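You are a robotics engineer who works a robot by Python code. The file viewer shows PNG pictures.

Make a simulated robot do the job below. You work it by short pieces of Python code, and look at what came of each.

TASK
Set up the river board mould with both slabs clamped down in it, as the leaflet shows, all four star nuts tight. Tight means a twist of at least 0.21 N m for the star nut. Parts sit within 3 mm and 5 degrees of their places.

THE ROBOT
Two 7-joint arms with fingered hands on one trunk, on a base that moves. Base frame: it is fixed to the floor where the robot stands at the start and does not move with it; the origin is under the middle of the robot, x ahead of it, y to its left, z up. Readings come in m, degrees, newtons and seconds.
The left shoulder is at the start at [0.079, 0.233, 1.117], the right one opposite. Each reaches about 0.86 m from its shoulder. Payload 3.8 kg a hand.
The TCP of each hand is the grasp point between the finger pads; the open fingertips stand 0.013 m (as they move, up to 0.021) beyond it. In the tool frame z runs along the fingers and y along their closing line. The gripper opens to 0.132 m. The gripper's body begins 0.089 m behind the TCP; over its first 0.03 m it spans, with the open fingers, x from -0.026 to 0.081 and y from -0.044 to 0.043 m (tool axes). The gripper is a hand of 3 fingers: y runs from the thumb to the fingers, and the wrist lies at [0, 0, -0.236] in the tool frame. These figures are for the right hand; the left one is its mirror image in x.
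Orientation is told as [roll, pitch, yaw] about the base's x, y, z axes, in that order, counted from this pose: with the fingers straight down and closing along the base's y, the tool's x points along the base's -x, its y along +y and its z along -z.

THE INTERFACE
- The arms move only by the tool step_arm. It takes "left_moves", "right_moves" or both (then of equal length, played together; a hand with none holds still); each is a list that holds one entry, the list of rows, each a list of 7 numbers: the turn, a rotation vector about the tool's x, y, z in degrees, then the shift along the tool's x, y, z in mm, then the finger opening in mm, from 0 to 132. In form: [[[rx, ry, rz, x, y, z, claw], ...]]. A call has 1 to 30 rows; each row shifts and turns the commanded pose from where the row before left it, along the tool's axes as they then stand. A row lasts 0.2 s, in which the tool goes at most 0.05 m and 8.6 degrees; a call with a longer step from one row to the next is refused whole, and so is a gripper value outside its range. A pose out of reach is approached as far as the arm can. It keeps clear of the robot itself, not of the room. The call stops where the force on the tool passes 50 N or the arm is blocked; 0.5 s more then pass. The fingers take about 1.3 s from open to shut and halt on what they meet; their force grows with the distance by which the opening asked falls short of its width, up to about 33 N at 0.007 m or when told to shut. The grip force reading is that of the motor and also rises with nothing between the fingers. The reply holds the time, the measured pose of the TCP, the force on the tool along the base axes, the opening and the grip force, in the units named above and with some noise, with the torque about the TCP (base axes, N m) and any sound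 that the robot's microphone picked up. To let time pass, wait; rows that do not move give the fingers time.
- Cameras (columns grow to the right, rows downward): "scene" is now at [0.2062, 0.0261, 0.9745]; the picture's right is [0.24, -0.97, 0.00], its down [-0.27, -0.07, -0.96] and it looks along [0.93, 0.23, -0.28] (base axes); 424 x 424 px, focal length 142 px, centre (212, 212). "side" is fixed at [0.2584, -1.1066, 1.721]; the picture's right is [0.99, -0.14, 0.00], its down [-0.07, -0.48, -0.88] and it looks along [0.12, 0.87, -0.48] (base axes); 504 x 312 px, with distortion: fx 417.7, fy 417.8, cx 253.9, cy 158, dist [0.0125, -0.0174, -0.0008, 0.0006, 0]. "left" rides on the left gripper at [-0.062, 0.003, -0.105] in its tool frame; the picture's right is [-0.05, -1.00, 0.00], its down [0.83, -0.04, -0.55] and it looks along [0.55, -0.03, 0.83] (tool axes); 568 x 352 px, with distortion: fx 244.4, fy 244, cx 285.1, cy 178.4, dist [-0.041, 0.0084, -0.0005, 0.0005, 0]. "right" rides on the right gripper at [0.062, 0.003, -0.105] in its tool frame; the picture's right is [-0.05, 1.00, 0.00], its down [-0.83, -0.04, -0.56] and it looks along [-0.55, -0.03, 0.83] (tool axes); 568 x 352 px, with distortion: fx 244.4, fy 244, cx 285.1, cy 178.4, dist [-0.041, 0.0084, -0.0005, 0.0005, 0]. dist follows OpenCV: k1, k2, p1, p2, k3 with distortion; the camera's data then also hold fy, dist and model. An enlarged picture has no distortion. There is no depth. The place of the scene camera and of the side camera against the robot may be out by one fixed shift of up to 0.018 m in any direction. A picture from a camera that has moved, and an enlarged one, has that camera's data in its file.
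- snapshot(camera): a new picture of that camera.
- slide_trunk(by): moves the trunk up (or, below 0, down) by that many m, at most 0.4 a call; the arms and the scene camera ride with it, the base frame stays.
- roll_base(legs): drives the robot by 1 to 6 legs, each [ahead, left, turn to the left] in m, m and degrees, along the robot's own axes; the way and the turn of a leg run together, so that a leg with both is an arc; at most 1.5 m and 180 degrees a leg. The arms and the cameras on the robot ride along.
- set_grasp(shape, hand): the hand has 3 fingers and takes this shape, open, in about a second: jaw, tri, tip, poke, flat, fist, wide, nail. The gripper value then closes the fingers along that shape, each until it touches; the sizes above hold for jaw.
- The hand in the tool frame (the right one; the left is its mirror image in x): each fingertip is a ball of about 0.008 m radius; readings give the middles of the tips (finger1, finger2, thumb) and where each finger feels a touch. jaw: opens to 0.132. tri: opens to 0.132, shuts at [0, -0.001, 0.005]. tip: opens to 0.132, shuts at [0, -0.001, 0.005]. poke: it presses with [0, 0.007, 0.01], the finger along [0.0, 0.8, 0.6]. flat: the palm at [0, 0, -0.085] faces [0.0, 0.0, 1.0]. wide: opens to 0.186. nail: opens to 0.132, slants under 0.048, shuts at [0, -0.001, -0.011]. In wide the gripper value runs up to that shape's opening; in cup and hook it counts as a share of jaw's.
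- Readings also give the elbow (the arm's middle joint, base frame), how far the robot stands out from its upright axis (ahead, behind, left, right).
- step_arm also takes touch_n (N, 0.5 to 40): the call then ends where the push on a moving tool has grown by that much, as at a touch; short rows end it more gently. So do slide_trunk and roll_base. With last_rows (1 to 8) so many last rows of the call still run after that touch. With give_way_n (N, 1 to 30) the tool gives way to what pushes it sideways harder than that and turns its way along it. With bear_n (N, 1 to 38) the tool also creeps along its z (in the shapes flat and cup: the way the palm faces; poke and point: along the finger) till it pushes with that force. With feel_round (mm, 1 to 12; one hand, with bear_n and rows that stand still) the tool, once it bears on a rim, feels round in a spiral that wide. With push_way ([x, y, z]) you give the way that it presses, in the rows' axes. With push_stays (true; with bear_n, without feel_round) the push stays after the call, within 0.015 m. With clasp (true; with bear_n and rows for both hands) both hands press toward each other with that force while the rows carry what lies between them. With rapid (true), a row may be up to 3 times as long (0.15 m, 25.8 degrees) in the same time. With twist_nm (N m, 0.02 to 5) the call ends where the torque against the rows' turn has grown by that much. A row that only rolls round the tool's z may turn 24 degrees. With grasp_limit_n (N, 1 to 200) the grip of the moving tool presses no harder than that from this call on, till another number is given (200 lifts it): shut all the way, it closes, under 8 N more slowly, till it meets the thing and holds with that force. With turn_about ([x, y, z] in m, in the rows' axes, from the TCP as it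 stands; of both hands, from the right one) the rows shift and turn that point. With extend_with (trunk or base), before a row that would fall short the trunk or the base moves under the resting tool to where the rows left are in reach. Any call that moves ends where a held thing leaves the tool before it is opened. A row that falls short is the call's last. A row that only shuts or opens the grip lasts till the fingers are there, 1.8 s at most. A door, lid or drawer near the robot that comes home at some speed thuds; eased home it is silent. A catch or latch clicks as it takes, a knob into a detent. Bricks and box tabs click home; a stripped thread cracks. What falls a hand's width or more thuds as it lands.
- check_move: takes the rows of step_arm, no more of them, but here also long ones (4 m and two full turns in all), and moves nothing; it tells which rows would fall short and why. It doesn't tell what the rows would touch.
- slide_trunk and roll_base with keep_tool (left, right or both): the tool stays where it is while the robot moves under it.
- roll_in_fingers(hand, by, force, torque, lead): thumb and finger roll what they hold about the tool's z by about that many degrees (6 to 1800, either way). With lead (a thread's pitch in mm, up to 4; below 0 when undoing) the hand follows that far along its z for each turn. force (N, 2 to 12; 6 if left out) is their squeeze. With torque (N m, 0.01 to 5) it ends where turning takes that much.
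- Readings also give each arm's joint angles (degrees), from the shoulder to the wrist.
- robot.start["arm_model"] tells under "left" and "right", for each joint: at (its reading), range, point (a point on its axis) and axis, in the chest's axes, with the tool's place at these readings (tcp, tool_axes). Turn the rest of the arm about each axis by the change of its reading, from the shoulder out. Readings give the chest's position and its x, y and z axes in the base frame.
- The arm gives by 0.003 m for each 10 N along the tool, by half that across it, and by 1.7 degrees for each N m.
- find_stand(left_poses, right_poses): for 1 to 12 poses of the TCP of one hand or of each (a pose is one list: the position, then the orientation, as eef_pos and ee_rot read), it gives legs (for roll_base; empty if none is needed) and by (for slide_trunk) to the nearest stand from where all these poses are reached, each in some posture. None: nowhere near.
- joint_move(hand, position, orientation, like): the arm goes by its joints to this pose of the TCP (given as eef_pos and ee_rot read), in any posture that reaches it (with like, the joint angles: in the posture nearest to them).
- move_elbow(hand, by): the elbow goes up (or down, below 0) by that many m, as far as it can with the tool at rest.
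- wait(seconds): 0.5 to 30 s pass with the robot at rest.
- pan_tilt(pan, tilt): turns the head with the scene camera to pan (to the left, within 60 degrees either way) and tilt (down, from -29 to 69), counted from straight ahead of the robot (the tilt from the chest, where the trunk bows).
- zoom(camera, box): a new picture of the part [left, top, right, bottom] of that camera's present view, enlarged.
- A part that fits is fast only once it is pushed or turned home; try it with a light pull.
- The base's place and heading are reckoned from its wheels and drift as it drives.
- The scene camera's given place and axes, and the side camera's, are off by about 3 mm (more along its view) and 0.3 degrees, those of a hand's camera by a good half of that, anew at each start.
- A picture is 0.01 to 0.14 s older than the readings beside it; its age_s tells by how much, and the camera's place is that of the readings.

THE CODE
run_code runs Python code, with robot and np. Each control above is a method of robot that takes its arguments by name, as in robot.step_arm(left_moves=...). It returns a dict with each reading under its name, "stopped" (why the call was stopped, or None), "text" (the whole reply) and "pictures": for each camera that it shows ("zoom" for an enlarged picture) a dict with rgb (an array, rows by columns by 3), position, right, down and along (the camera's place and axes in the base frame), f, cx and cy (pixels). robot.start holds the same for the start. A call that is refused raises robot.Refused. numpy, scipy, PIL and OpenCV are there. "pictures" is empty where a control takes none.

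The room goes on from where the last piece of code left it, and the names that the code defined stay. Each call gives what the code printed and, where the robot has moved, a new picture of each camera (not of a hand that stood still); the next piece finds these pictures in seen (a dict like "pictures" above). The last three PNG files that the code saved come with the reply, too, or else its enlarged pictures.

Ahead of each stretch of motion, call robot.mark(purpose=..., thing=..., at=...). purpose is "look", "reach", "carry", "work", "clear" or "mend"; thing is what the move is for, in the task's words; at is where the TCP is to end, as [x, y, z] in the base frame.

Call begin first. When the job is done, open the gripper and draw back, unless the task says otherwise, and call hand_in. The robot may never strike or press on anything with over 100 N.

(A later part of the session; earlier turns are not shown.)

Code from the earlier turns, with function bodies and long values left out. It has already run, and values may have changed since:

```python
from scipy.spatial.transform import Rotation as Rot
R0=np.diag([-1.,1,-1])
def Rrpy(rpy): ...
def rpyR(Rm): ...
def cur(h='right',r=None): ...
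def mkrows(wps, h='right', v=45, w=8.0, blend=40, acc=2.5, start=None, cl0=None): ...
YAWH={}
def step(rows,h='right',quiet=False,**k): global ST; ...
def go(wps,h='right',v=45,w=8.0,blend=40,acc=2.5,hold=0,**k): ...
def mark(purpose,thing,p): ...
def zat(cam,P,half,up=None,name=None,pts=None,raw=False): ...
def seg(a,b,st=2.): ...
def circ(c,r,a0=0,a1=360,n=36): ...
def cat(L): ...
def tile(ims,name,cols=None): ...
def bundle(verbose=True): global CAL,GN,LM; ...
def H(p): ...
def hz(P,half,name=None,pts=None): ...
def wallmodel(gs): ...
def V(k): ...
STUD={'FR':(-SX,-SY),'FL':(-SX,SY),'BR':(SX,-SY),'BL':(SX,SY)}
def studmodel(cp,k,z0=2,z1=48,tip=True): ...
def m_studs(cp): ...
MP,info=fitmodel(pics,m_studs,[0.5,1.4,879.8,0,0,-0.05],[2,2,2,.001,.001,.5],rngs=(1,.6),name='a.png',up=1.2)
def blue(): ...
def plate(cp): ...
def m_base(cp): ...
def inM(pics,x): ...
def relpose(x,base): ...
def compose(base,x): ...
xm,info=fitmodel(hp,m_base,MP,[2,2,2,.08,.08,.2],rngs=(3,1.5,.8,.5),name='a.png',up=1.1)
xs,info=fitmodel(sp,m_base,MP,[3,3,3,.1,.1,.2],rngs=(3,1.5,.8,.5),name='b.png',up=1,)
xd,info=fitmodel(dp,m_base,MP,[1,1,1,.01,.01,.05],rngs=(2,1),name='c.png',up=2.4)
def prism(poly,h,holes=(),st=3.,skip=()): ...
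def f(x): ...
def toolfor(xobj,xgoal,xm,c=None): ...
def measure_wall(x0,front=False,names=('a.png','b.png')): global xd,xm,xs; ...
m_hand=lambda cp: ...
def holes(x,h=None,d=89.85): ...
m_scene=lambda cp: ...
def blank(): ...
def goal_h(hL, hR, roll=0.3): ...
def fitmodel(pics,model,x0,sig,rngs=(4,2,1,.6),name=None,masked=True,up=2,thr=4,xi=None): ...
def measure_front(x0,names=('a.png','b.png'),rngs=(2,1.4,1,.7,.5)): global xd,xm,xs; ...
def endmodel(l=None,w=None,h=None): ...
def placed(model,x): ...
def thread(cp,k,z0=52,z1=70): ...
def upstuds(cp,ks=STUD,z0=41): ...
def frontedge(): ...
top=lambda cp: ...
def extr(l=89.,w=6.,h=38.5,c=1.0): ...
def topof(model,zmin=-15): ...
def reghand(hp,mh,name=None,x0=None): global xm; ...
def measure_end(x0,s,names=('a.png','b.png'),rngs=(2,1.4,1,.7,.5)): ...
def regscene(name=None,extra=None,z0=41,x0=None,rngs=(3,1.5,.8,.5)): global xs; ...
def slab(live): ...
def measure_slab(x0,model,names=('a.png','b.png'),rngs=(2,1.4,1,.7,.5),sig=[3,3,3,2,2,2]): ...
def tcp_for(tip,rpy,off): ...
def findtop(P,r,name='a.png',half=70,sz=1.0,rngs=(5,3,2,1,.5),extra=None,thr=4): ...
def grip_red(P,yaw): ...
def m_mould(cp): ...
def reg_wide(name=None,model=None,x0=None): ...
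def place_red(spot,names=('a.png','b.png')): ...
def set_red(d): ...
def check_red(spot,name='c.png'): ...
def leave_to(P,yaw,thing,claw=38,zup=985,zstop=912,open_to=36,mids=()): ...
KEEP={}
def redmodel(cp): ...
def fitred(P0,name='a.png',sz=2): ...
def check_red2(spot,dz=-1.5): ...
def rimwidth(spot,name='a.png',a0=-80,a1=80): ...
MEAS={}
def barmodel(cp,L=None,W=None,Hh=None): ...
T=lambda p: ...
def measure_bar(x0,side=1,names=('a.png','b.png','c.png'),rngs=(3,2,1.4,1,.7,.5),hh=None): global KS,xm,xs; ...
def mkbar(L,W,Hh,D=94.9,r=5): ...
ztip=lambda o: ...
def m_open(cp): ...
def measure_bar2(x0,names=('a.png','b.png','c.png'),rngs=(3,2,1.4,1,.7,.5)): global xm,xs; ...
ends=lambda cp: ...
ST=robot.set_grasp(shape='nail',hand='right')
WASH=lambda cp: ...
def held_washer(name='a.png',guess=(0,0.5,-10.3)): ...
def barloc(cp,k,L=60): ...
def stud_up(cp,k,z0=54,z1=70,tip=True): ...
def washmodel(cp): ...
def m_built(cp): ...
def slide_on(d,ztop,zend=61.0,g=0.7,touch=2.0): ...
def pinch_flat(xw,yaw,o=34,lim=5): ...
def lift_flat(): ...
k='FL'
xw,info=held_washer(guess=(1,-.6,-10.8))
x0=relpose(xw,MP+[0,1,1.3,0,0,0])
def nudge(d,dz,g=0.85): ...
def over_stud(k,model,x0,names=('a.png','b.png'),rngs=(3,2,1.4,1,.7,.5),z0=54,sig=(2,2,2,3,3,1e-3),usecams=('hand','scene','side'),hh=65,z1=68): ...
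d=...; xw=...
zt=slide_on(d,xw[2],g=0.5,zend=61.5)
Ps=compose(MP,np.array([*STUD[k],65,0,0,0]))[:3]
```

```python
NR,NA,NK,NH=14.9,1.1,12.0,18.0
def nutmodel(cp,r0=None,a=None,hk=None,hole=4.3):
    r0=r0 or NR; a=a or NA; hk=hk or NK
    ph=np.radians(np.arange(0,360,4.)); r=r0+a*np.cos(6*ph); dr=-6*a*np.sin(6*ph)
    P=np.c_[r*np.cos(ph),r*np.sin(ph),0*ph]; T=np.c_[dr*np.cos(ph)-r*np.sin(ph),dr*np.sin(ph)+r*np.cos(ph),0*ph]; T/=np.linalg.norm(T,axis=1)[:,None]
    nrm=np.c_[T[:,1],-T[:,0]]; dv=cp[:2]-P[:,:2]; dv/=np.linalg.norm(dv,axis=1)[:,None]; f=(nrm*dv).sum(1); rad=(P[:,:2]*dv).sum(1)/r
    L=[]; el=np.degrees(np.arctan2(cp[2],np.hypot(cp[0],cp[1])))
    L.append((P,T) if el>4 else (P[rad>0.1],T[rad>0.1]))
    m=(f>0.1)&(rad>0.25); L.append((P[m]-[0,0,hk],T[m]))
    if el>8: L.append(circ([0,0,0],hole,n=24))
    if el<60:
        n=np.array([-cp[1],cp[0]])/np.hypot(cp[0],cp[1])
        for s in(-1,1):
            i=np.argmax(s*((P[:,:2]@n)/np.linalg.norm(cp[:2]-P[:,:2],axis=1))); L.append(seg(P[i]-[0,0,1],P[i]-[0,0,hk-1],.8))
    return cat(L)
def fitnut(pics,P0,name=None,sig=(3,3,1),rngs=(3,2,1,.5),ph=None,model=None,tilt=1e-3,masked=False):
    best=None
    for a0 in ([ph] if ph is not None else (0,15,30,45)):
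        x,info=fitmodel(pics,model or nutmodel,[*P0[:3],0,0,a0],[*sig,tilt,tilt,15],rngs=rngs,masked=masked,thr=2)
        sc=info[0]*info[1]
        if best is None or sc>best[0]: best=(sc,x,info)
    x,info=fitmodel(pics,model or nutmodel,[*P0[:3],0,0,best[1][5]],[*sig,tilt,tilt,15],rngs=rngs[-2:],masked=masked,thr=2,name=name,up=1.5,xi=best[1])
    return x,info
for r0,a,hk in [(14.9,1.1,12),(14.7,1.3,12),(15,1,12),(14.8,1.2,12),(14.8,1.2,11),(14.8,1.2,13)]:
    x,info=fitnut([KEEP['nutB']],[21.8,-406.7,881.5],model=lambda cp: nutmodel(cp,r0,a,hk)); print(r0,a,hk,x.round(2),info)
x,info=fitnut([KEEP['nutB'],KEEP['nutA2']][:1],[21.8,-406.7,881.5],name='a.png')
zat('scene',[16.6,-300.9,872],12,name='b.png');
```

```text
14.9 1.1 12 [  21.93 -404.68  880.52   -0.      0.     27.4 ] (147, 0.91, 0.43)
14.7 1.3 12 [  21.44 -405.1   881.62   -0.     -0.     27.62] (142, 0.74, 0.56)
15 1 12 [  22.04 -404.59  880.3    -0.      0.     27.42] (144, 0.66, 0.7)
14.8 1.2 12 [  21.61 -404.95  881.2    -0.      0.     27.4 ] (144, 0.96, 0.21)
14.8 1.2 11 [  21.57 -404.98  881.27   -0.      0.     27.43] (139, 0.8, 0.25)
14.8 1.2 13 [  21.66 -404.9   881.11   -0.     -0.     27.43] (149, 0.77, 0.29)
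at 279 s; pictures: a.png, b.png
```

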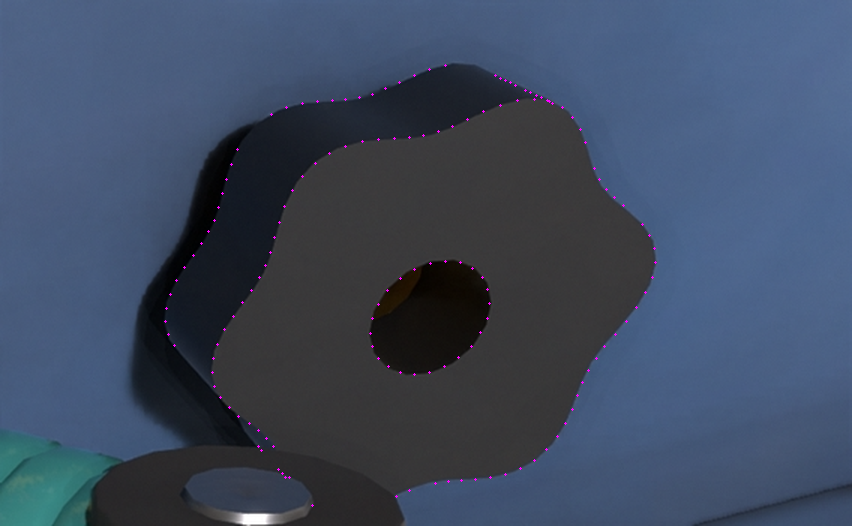

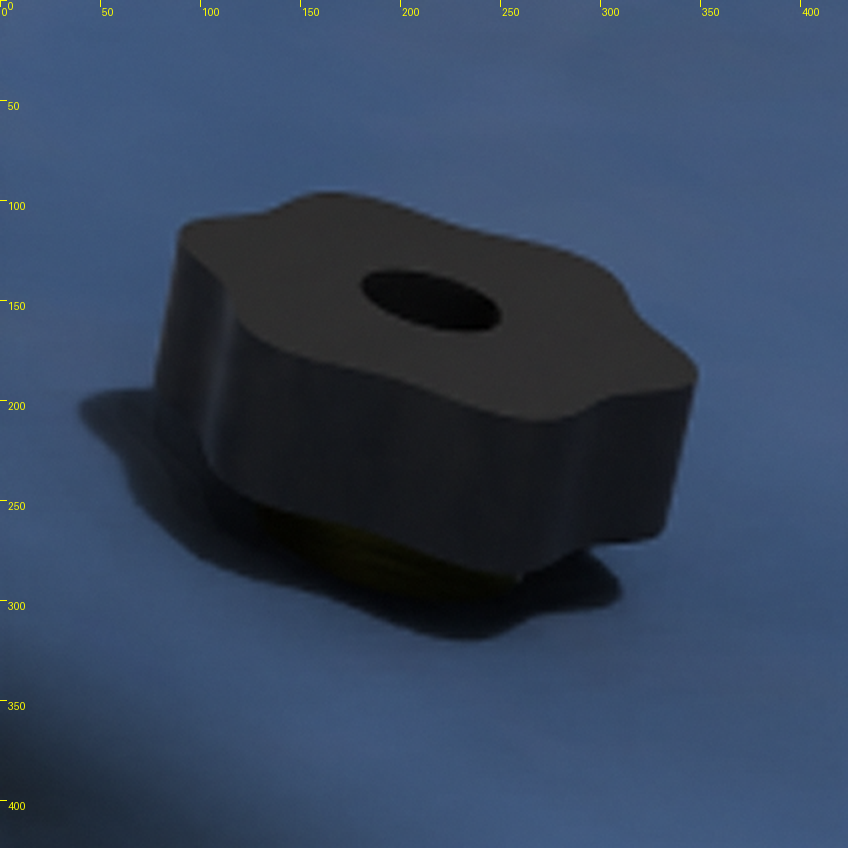

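```python
NR,NA=14.8,1.2
qs=zat('side',[228,-632,875],36)
for kk,P0 in (('w3',[255.2,-684.3,870.8]),('w4',[254.1,-574.3,870.8])):
    for nm,pp in (('side',[qs]),('hand',[KEEP['far1']])):
        x,info=fitmodel(pp,washmodel,P0+[0,0,0],[3,3,.3,1e-3,1e-3,1e-3],rngs=(4,3,2,1,.6),masked=False); print(kk,nm,x[:3].round(2),info); MEAS[kk+nm]=x[:3]
for kk,P0 in (('nutC',[192.5,-624.2,881.3]),('nutD',[241.7,-635.7,881.3])):
    for nm,pp in (('side',[qs]),('hand',[KEEP['far1']])):
        x,info=fitnut(pp,P0,sig=(3,3,.3),rngs=(4,3,2,1,.6),name=kk+nm+'.png' if nm=='side' else None); print(kk,nm,x.round(2),info); MEAS[kk+nm]=x
def leanR(theta,tilt,yaw=0):
    # closing axis tilted by 'tilt' (fingers' side up), hand leaning by theta toward the robot
    R=Rot.from_euler('z',yaw,degrees=True).as_matrix()@Rot.from_euler('x',tilt,degrees=True).as_matrix()@Rot.from_euler('y',-theta,degrees=True).as_matrix()@R0
    return R,np.array(rpyR(R))
def handpts(tips_):
    L=[[x,y,z] for x in(-28,28) for y in(-44,-20,20,44) for z in(-89,-105,-119)]+[[x,y,z] for x in(-45,) for y in(-9,9) for z in np.arange(-100,-136,-5)]
    L+=[[38*np.cos(a),38*np.sin(a),z] for a in np.linspace(0,6.28,16) for z in np.arange(-119,-200,-8)]+[[48*np.cos(a),48*np.sin(a),z] for a in np.linspace(0,6.28,16) for z in np.arange(-200,-285,-10)]
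    cam=[[x,y,z] for x,z in((74,-97),(85,-114),(55,-90)) for y in(-14,18)]
    return np.array(L,float),np.array(cam,float)
def clearance(q):
    Rm=Rrpy(q[3:6]); B,Cm=handpts(None); W=np.r_[B,Cm]@Rm.T+q[:3]
    dx=195-W[:,0]; dz=993-W[:,2]; dy=-707-W[:,1]; D=np.c_[dx,dz,dy]
    dist=np.where((D>0).any(1),np.linalg.norm(np.maximum(D,0),axis=1),D.max(1))
    return round(dist.min(),1),round((Cm@Rm.T+q[:3])[:,2].min(),1)
THUMB=np.array([0,-74.8,4.7])
for th in (52,55,58):
    R,rpy=leanR(th,6.5); t=np.r_[np.array([255,-683,877.3])-R@THUMB,rpy]
    print(th,t.round(1),clearance(t),'f1',(t[:3]+R@[11.5,74,6]).round(1),'f2',(t[:3]+R@[-11.5,73,5.6]).round(1))
R,rpy=leanR(57,6.5); t=np.r_[np.array([255,-683,877.3])-R@THUMB,rpy]; c=cur()
wps=[[c[0],c[1],988,0,0,0],[40,-330,985,*(rpy*0.25)],[*(t[:3]-R@[0,0,105]+[0,0,6]),*rpy],[*(t[:3]+[-10,0,9]),*rpy],list(t)]
rows,Q=mkrows(wps,v=44,w=7.5,blend=[22,80,30,3],acc=0); print(len(rows),robot.check_move(right_moves=[rows[:30]])['text'][:600]); print([clearance(q) for q in Q[-8:]])
```

```text
w3 side [ 256.14 -685.73  870.8 ] (91, 1.0, 0.12)
w3 hand [ 255.56 -683.41  870.85] (68, 0.82, 0.19)
w4 side [ 255.43 -575.3   870.81] (92, 1.0, 0.18)
w4 hand [ 254.58 -572.52  870.84] (83, 0.87, 0.17)
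nutC side [ 193.92 -624.97  881.3    -0.      0.     57.26] (154, 0.97, 0.12)
nutC hand [ 193.23 -623.31  881.45   -0.      0.     57.29] (167, 0.99, 0.21)
nutD side [ 243.06 -636.58  881.3    -0.      0.     63.3 ] (155, 0.98, 0.1)
nutD hand [ 242.77 -635.08  881.41   -0.     -0.      3.14] (137, 0.97, 0.19)
52 [ 251.3 -609.   888.6   10.5  -51.5   -8.2] (np.float64(2.8), np.float64(888.5)) f1 [ 248.9 -534.   884.3] f2 [ 262.8 -537.1  902.5]
55 [ 251.1 -609.   888.4   11.2  -54.5   -9.2] (np.float64(8.1), np.float64(881.9)) f1 [ 249.5 -534.   884. ] f2 [ 262.3 -537.2  902.9]
58 [ 251.  -609.   888.2   12.1  -57.4  -10.3] (np.float64(14.0), np.float64(875.1)) f1 [ 250.  -534.   883.8] f2 [ 261.9 -537.2  903.2]
21 every row is in reach
right fingertips at the last pose, as now bent (base frame): [[0.813, -0.137, 0.886], [0.827, -0.138, 0.905], [0.824, -0.17, 0.892]]
[(np.float64(120.8), np.float64(1019.2)), (np.float64(115.1), np.float64(1002.6)), (np.float64(109.1), np.float64(985.7)), (np.float64(102.8), np.float64(968.6)), (np.float64(96.0), np.float64(951.4)), (np.float64(72.8), np.float64(927.8)), (np.float64(37.6), np.float64(903.3)), (np.float64(12.0), np.float64(877.6))]
at 279 s; pictures: scene, side, nutCside.png, nutDside.png
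```

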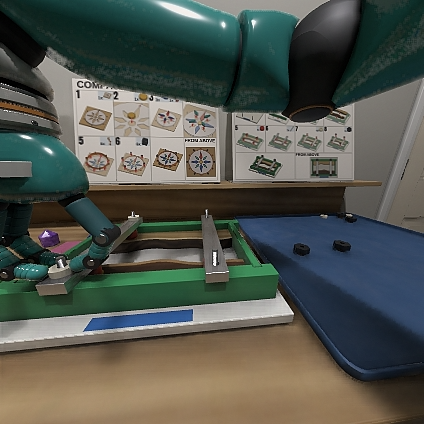

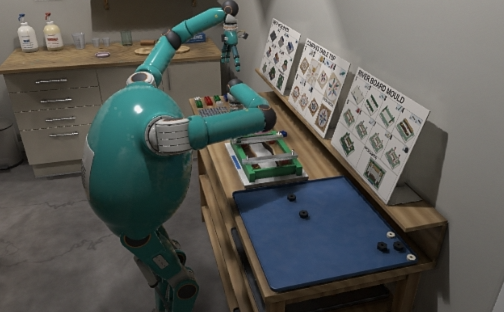

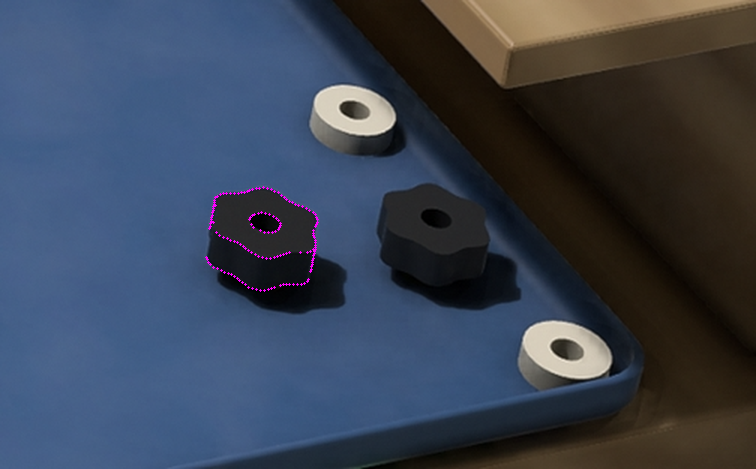

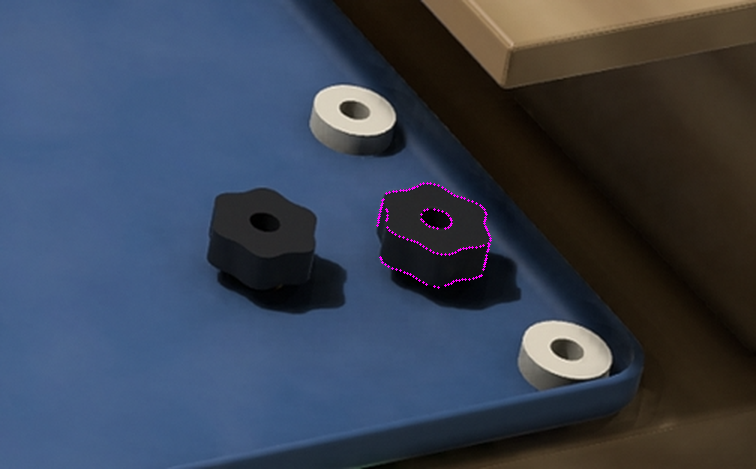

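```python
RL,rpyL=leanR(56,6.5); W3=np.array([255.7,-684.3,870.8]); tW3=np.r_[W3+[0,0,6.6]-RL@THUMB,rpyL]; c=cur()
pre=tW3[:3]-RL@[0,0,42]+[0,0,3]
wps=[[c[0],c[1],988,0,0,0,34],[40,-330,990,*(rpyL*0.25),80],[*(tW3[:3]-RL@[0,0,125]+[0,0,6]),*rpyL,132],[*pre,*rpyL,132]]
rows,Q=mkrows(wps,v=44,w=7.5,blend=[22,80,40],cl0=34); print(min(clearance(q)[0] for q in Q),min(clearance(q)[1] for q in Q),len(rows))
mark("clear","washer",[c[0],c[1],988]); step([[0,0,0,0,0,0,34]],quiet=True)
mark("reach","washer",tW3[:3]); step(rows); YAWH['right']=rpyL[2]; print(ST['right_fingertips'])
c=cur(); Rm=Rrpy(c[3:]); B,Cm=handpts(None)
zat('side',[170,-630,930],75,name='a.png',pts=[c[:3]+Rm@THUMB]+[c[:3]+Rm@p for p in([-45,0,-100],[-45,0,-135],[74,0,-97],[85,0,-114])]);
```

```text
35.8 906.2 23
t 288.7 pose [ 212.8 -614.   915.4   11.9  -55.6  -10.1] F [-0.7  0.2  1. ] M [-0.01, -0.01, -0.02] w 0.1319 gf 0.0 q [  47.   96.  -62.   76.  139.   -6. -117.] elb [-248. -604. 1181.] stop None ["right joints allow a turn about the tool's z of: [310.0, -80.0]"] []
[[0.0119, 0.0743, 0.005], [-0.0113, 0.0745, 0.0052], [-0.0003, -0.076, 0.004]]
at 289 s; pictures: scene, right, side, a.png
```

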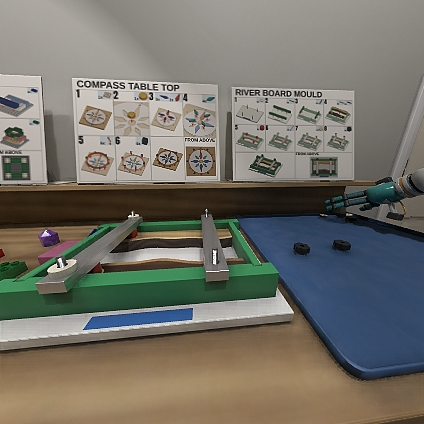

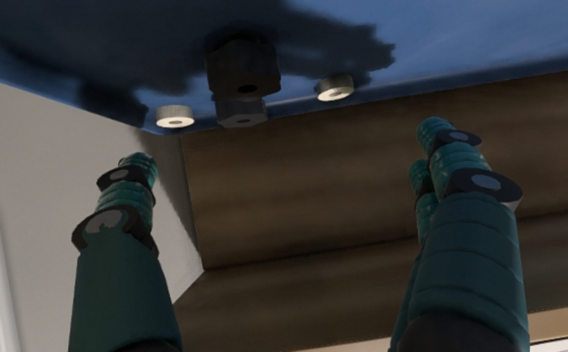

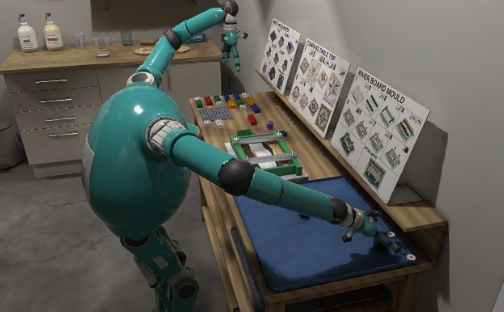

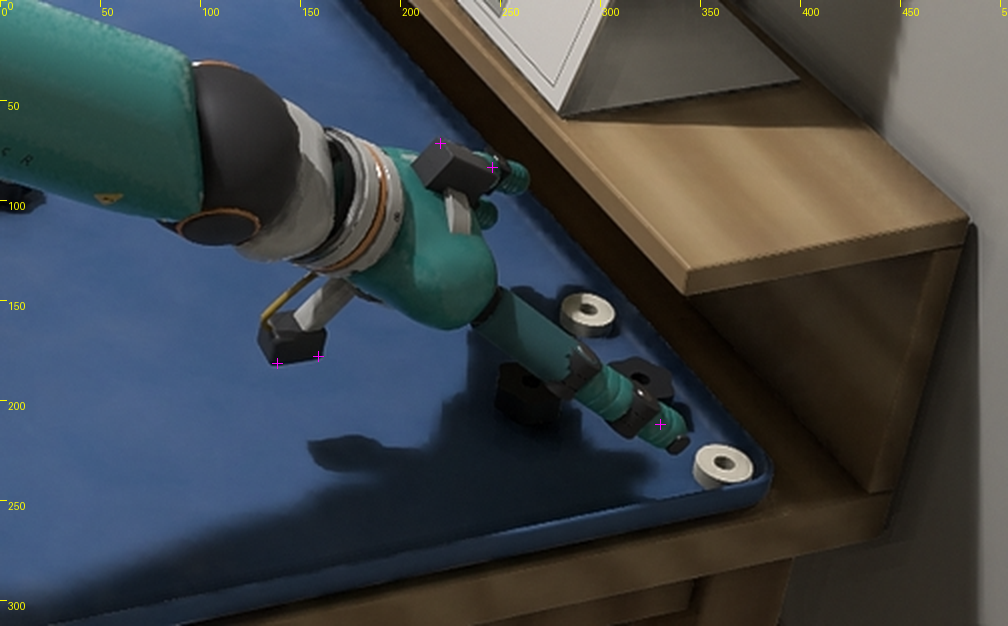

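```python
c=cur(); Rm=Rrpy(c[3:]); TH=np.array([-0.3,-75.6,4.2]); Pt=c[:3]+Rm@TH; print(Pt)
def ballmodel(r=8.0,a0=-180,a1=180,ref=None):
    def m(cp):
        v=cp/np.linalg.norm(cp); e1=ref-v*(ref@v); e1/=np.linalg.norm(e1); e2=np.cross(v,e1); a=np.radians(np.linspace(a0,a1,30))
        return r*(np.outer(np.cos(a),e1)+np.outer(np.sin(a),e2))+v*r*r/np.linalg.norm(cp),-np.outer(np.sin(a),e1)+np.outer(np.cos(a),e2)
    return m
qh=hz(W3,40); xwh,info=fitmodel([qh],washmodel,[*W3,0,0,0],[3,3,2,1e-3,1e-3,1e-3],rngs=(5,3,2,1,.5),name='a.png',up=1.5,masked=False); print('w3 hand',xwh.round(2),info)
qt=hz(Pt,48,'b.png',pts=[Pt]); 
qs=zat('side',(Pt+W3)/2,22,name='c.png',pts=[Pt,W3])
x4,info=fitmodel([hz([255,-574,870],40)],washmodel,[255,-574,870.8,0,0,0],[3,3,2,1e-3,1e-3,1e-3],rngs=(5,3,2,1,.5),masked=False); print('w4 hand',x4.round(2),info)
```

```text
[ 216.0683 -688.8865  904.5184]
w3 hand [ 256.24 -684.03  870.09    0.     -0.     -0.  ] (108, 0.79, 0.21)
w4 hand [ 255.63 -573.74  870.21    0.     -0.      0.  ] (104, 0.79, 0.23)
at 289 s; pictures: a.png, b.png, c.png
```

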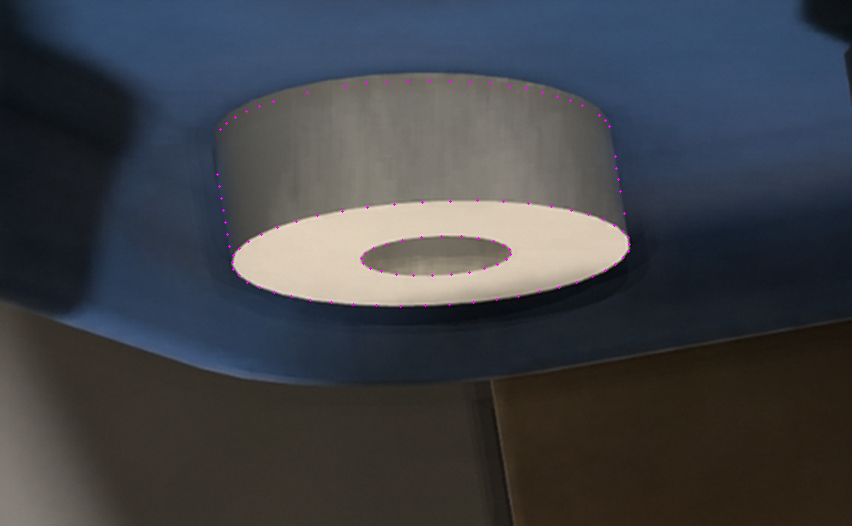

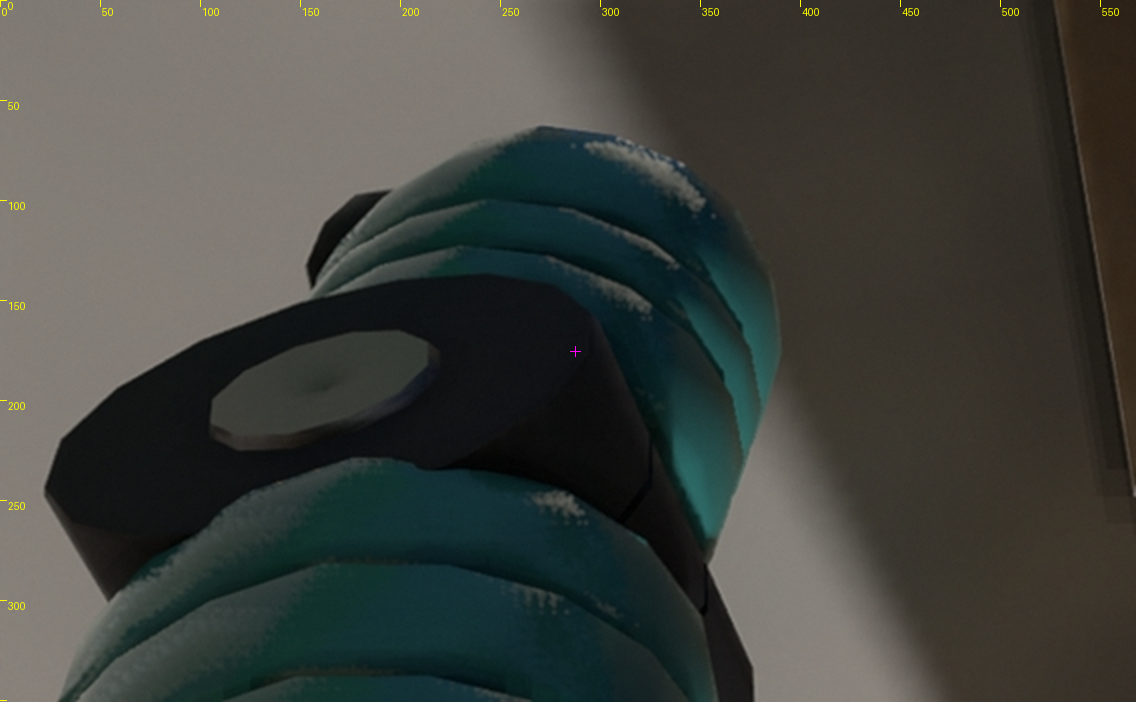

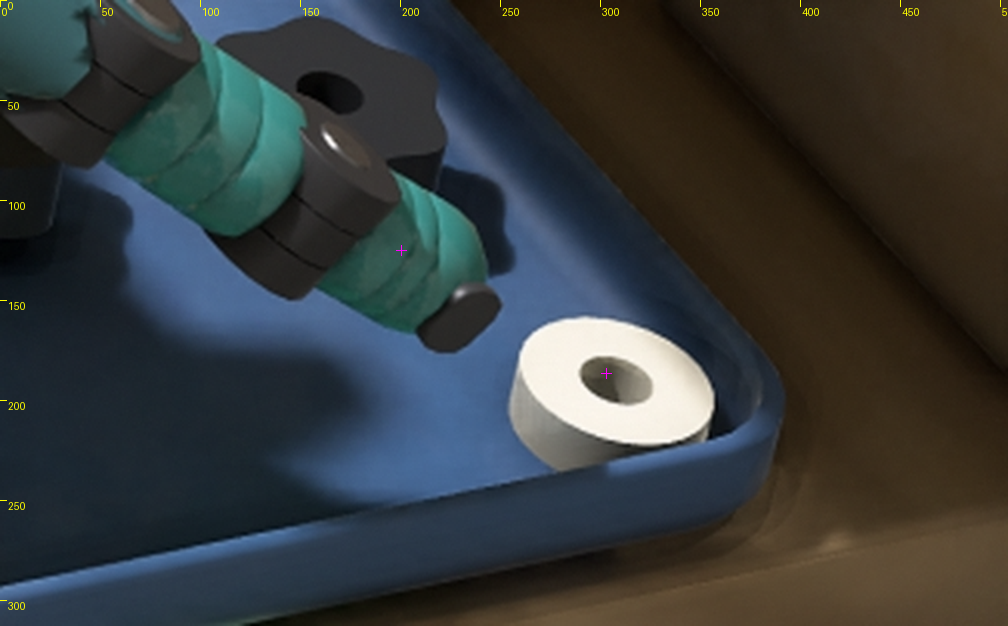

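```python
WT=8.0
def thumb_to(Pb): return np.r_[np.array(Pb,float)-RL@TH,rpyL]
Pb=xwh[:3]+[-1,6.8,8]
t0=thumb_to(Pb+[-7,0,8]); t1=thumb_to(Pb+[0,0,3.5]); t2=thumb_to(Pb-[0,0,3])
print(clearance(t0),clearance(t1),clearance(t2))
r0,_=mkrows([t0,t1],v=7,acc=1,blend=4); r1,_=mkrows([t2],v=1.4,acc=0,start=t1)
step(r0+r1,touch_n=2.0)
c=cur(); Pt=c[:3]+Rrpy(c[3:])@TH; print(Pt)
zat('side',Pt,20,name='c.png'); hz(Pt-[0,0,6],60,'b.png');
```

```text
(np.float64(8.6), np.float64(888.1)) (np.float64(6.8), np.float64(883.6)) (np.float64(12.1), np.float64(877.1))
t 292.0 pose [ 251.7 -602.   889.7   10.7  -55.5   -9. ] F [-0.3 -0.3  1.1] M [-0.13, 0.0, 0.05] w 0.1316 gf 0.0 q [  55.   87.  -68.   66.  133.   -8. -114.] elb [-211. -583. 1148.] stop stopped in row 12 (right hand): the force on the tool changed by as much as was asked; the commanded pose now lies on the row's line, as far along as the tool got ["right joints allow a turn about the tool's z of: [310.0, -70.0]", "stopped in row 12 (right hand): the force on the tool changed by as much as was asked; the commanded pose now lies on the row's line, as far along as the tool got"] [('right_touch', [None, None, [0.0073, -0.0758, 0.0084]])]
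[ 255.0736 -676.9878  879.6594]
at 292 s; pictures: scene, right, side, c.png, b.png
```

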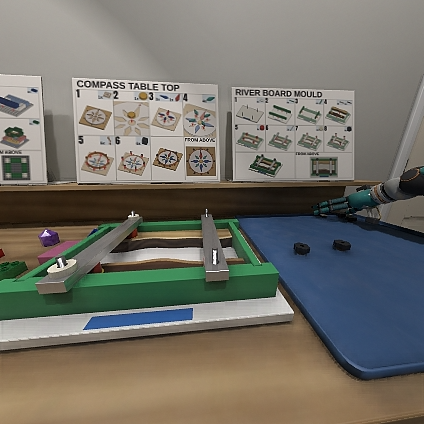

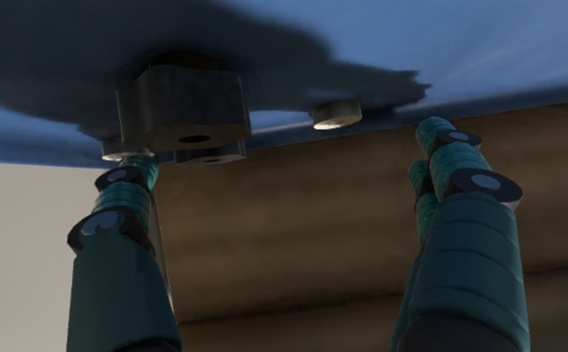

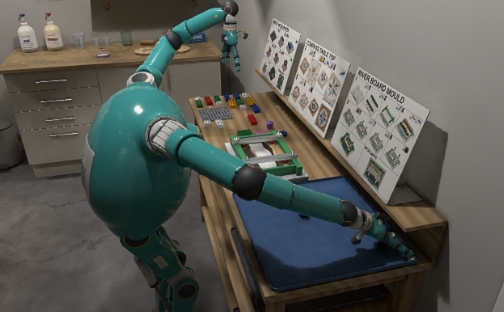

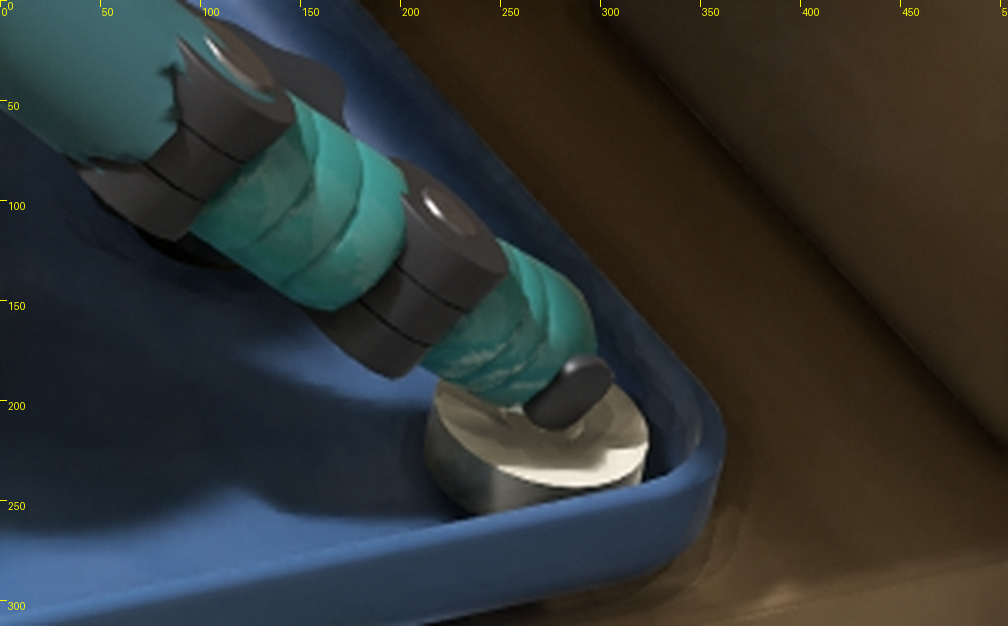

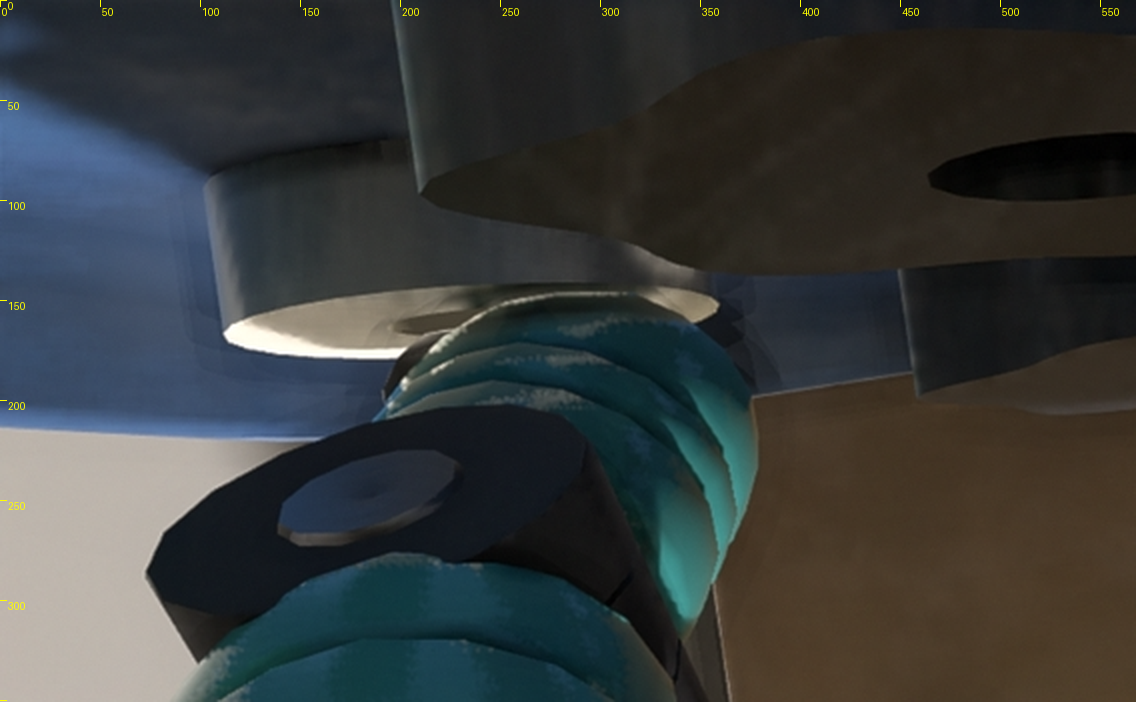

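```python
mark("carry","washer",thumb_to([100,-620,879])[:3])
DOWN=[float(a) for a in RL.T@[0,0,-1]]
c=cur(); t1=c+[-30,4,0,0,0,0]
rows,_=mkrows([t1],v=6,acc=1.5)
step([[0,0,0,0,0,0,132]]*2+rows,bear_n=3,push_way=DOWN)
c=cur(); Pt=c[:3]+Rrpy(c[3:])@TH; print(Pt)
zat('side',Pt+[10,0,0],24,name='c.png');
```

```text
t 294.3 pose [ 221.8 -598.5  887.9   10.3  -55.7   -8.6] F [-0.2  0.3  2.8] M [-0.2, -0.04, 0.05] w 0.1309 gf 0.0 q [  53.   93.  -70.   75.  132.   -3. -110.] elb [-235. -591. 1167.] stop None ["right joints allow a turn about the tool's z of: [310.0, -90.0]"] [('right_touch', [None, None, [0.0064, -0.0756, 0.0083]])]
[ 225.2922 -673.5202  878.2017]
at 294 s; pictures: scene, right, side, c.png
```

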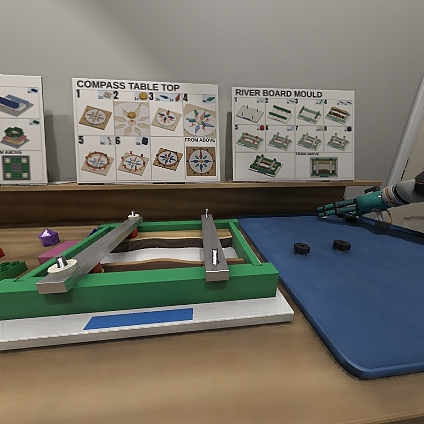

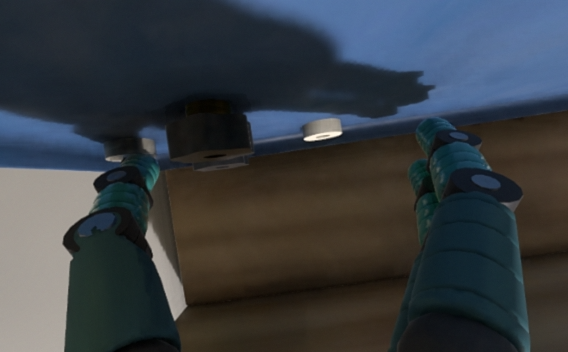

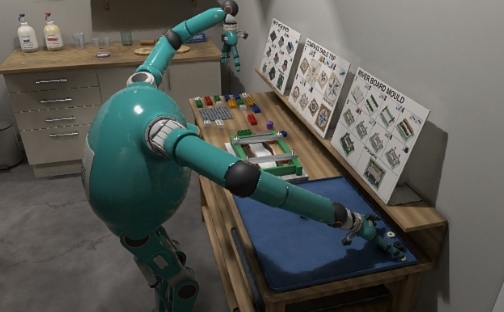

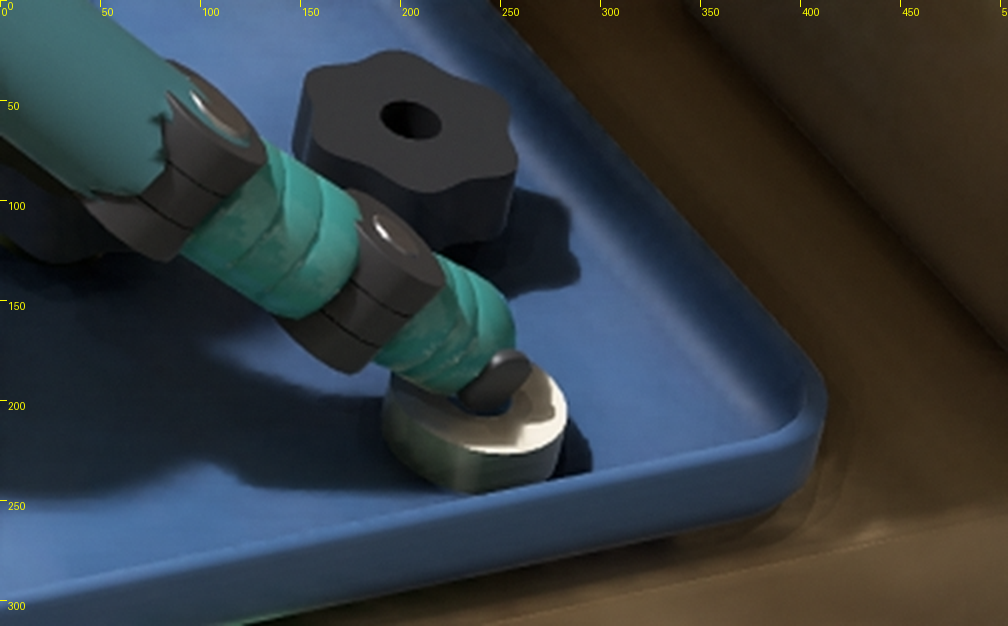

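```python
c=cur(); t1=c+[-62,5,0,0,0,0]; t2=c+[-118,56,0,0,0,0]
rows,_=mkrows([t1,t2],v=11,acc=1.5,blend=25); print(robot.check_move(right_moves=[rows])['text'][:100])
step(rows,bear_n=3,push_way=DOWN)
c=cur(); Pt=c[:3]+Rrpy(c[3:])@TH; print(Pt)
zat('side',Pt+[10,0,0],30,name='c.png');
```

```text
every row is in reach
right fingertips at the last pose, as now bent (base frame): [[0.668, -0.028, 
t 297.5 pose [ 104.4 -543.5  887.8   10.1  -55.7   -8.7] F [1.9 0.4 3.2] M [-0.22, -0.05, 0.04] w 0.1315 gf 0.0 q [  49.  109.  -79.  110.  149.   20. -124.] elb [-289. -607. 1237.] stop None ["right joints allow a turn about the tool's z of: [290.0, -50.0]"] [('right_touch', [None, None, [0.0061, -0.0766, 0.0091]])]
[ 107.543  -618.5439  878.2466]
at 298 s; pictures: scene, right, side, c.png
```

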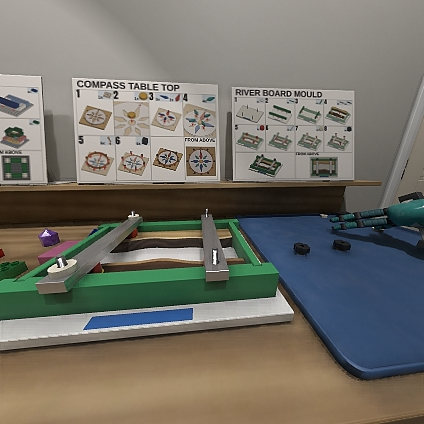

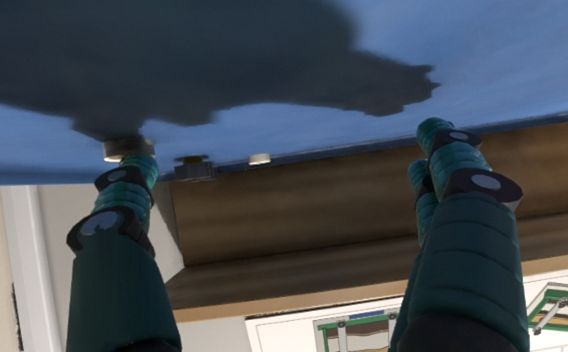

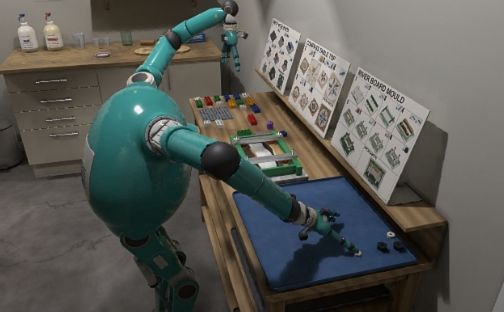

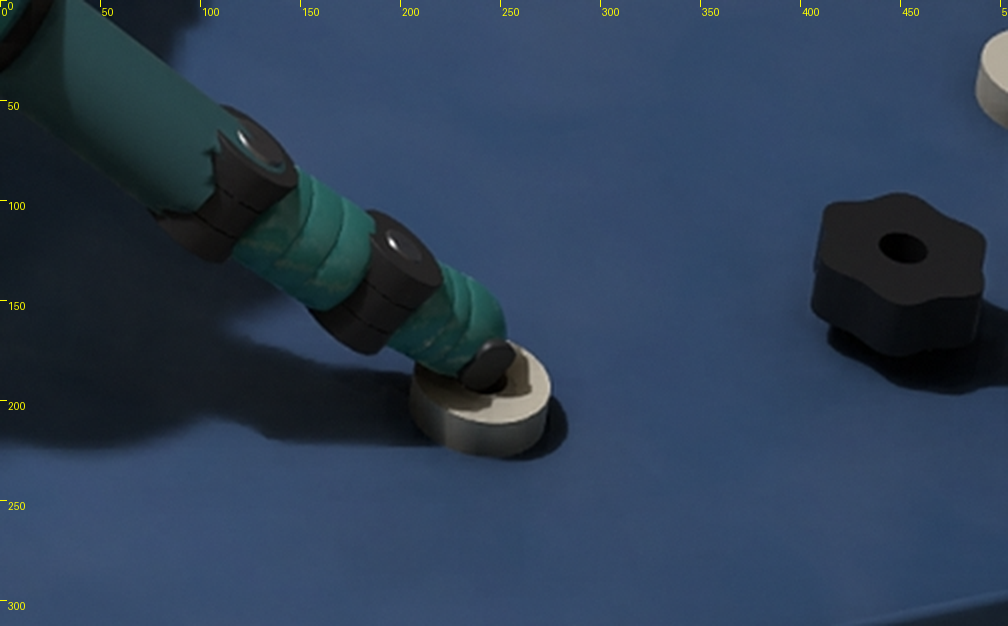

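```python
W3N=Pt+[0,-6.5,-7.5]
Pb=x4[:3]+[-1,6.8,8.3]; c=cur()
mark("reach","washer",thumb_to(Pb)[:3])
wps=[thumb_to(Pt+[0,2,20]),thumb_to([190,-572,900]),thumb_to(Pb+[-22,0,14])]
rows,Q=mkrows(wps,v=24,acc=1.5,blend=[10,30]); print(min(clearance(q)[0] for q in Q)); step(rows)
x4,info=fitmodel([hz(x4[:3],45)],washmodel,x4,[3,3,2,1e-3,1e-3,1e-3],rngs=(5,3,2,1,.5),masked=False,name='a.png',up=1); print('w4 hand',x4.round(2),info)
assert info[1]>0.7 and abs(x4[0]-255.5)<3 and abs(x4[1]+574)<3
Pb=x4[:3]+[-1,6.8,8.3]
t0=thumb_to(Pb+[-7,0,8]); t1=thumb_to(Pb+[0,0,3.5]); t2=thumb_to(Pb-[0,0,3]); print(clearance(t0),clearance(t1))
r0,_=mkrows([t0,t1],v=6,acc=0,blend=4); r1,_=mkrows([t2],v=1.4,acc=0,start=t1)
step(r0+r1,touch_n=2.0)
c=cur(); Pt=c[:3]+Rrpy(c[3:])@TH; print(Pt)
zat('side',Pt,20,name='c.png');
```

```text
23.8
t 300.0 pose [ 229.8 -490.3  903.9   12.9  -55.1  -10.3] F [-0.2  0.4  0.1] M [0.01, -0.02, 0.01] w 0.1322 gf 0.1 q [ 101.   90. -126.   91.  165.   14. -128.] elb [-188. -556. 1235.] stop None ["right joints allow a turn about the tool's z of: [300.0, -70.0]"] []
w4 hand [ 256.48 -573.58  871.48   -0.     -0.     -0.  ] (105, 0.94, 0.2)
(np.float64(8.0), np.float64(889.8)) (np.float64(5.5), np.float64(885.3))
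t 302.8 pose [ 250.9 -492.3  891.1   10.7  -55.5   -8.8] F [0.2 0.5 0.9] M [-0.12, -0.03, 0.04] w 0.1316 gf 0.1 q [ 100.   85. -127.   85.  160.   14. -120.] elb [-164. -544. 1221.] stop stopped in row 10 (right hand): the force on the tool changed by as much as was asked; the commanded pose now lies on the row's line, as far along as the tool got ["right joints allow a turn about the tool's z of: [300.0, -80.0]", "stopped in row 10 (right hand): the force on the tool changed by as much as was asked; the commanded pose now lies on the row's line, as far along as the tool got"] [('right_touch', [None, None, [0.0057, -0.0762, 0.0078]])]
[ 254.5801 -567.2491  881.0594]
at 303 s; pictures: scene, right, side, a.png, c.png
```

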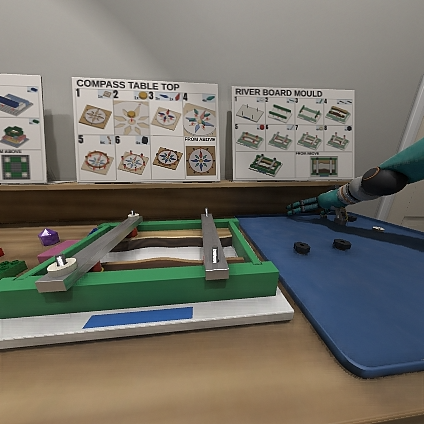

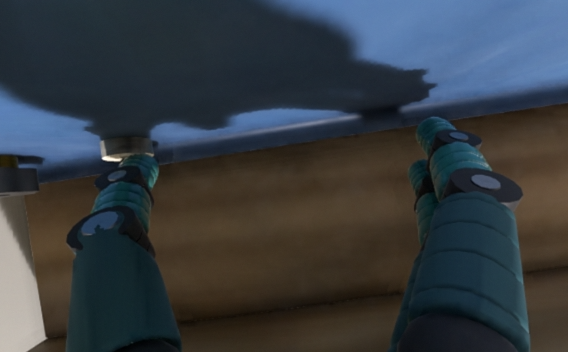

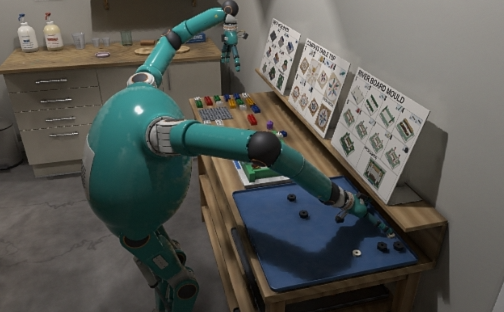

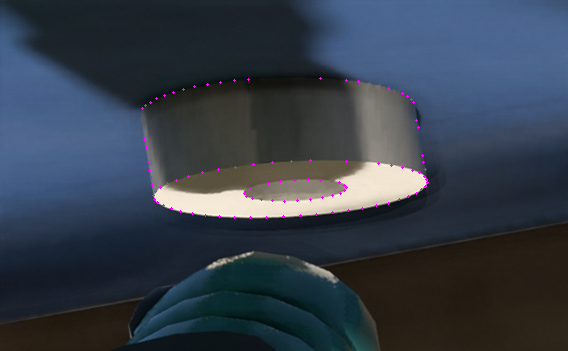

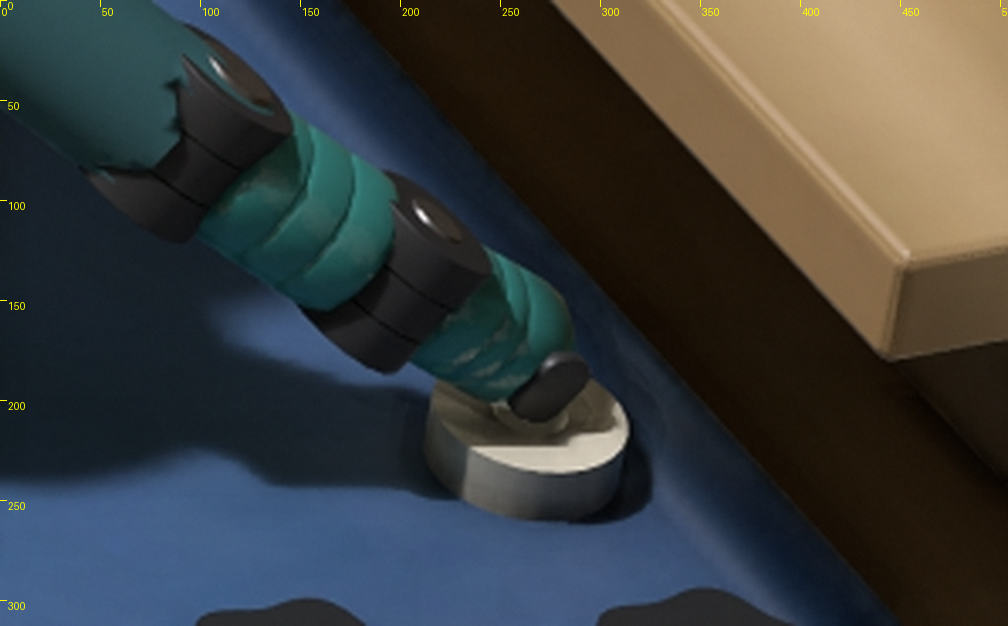

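```python
mark("carry","washer",thumb_to([128,-540,879])[:3])
c=cur(); t1=c+[-127,27,0,0,0,0]
rows,_=mkrows([t1],v=11,acc=2)
step([[0,0,0,0,0,0,132]]*2+rows,bear_n=3,push_way=DOWN)
c=cur(); Pt=c[:3]+Rrpy(c[3:])@TH; print(Pt, ST['chest position'], ST['trunk travel left (down, up)'])
qs=zat('side',Pt+[0,-35,0],40,name='c.png')
x3,info=fitmodel([qs],washmodel,[*W3N[:2],870.8,0,0,0],[4,4,.3,1e-3,1e-3,1e-3],rngs=(5,3,2,1,.6),masked=False); print(x3.round(2),info)
```

```text
t 306.3 pose [ 124.5 -465.2  889.3   10.4  -55.7   -8.3] F [0.5 0.9 2.7] M [-0.19, -0.05, 0.06] w 0.1312 gf 0.1 q [ 108.  100. -137.  115.  162.   31. -133.] elb [-242. -585. 1245.] stop None ["right joints allow a turn about the tool's z of: [300.0, -40.0]"] [('right_touch', [None, None, [0.006, -0.0755, 0.0076]])]
[ 128.5507 -540.1912  879.5293] [0.0611, 0.2849, 1.1567] [-0.452, 0.03]
[ 108.99 -625.46  870.8     0.      0.      0.  ] (104, 1.0, 0.06)
at 306 s; pictures: scene, right, side, c.png
```

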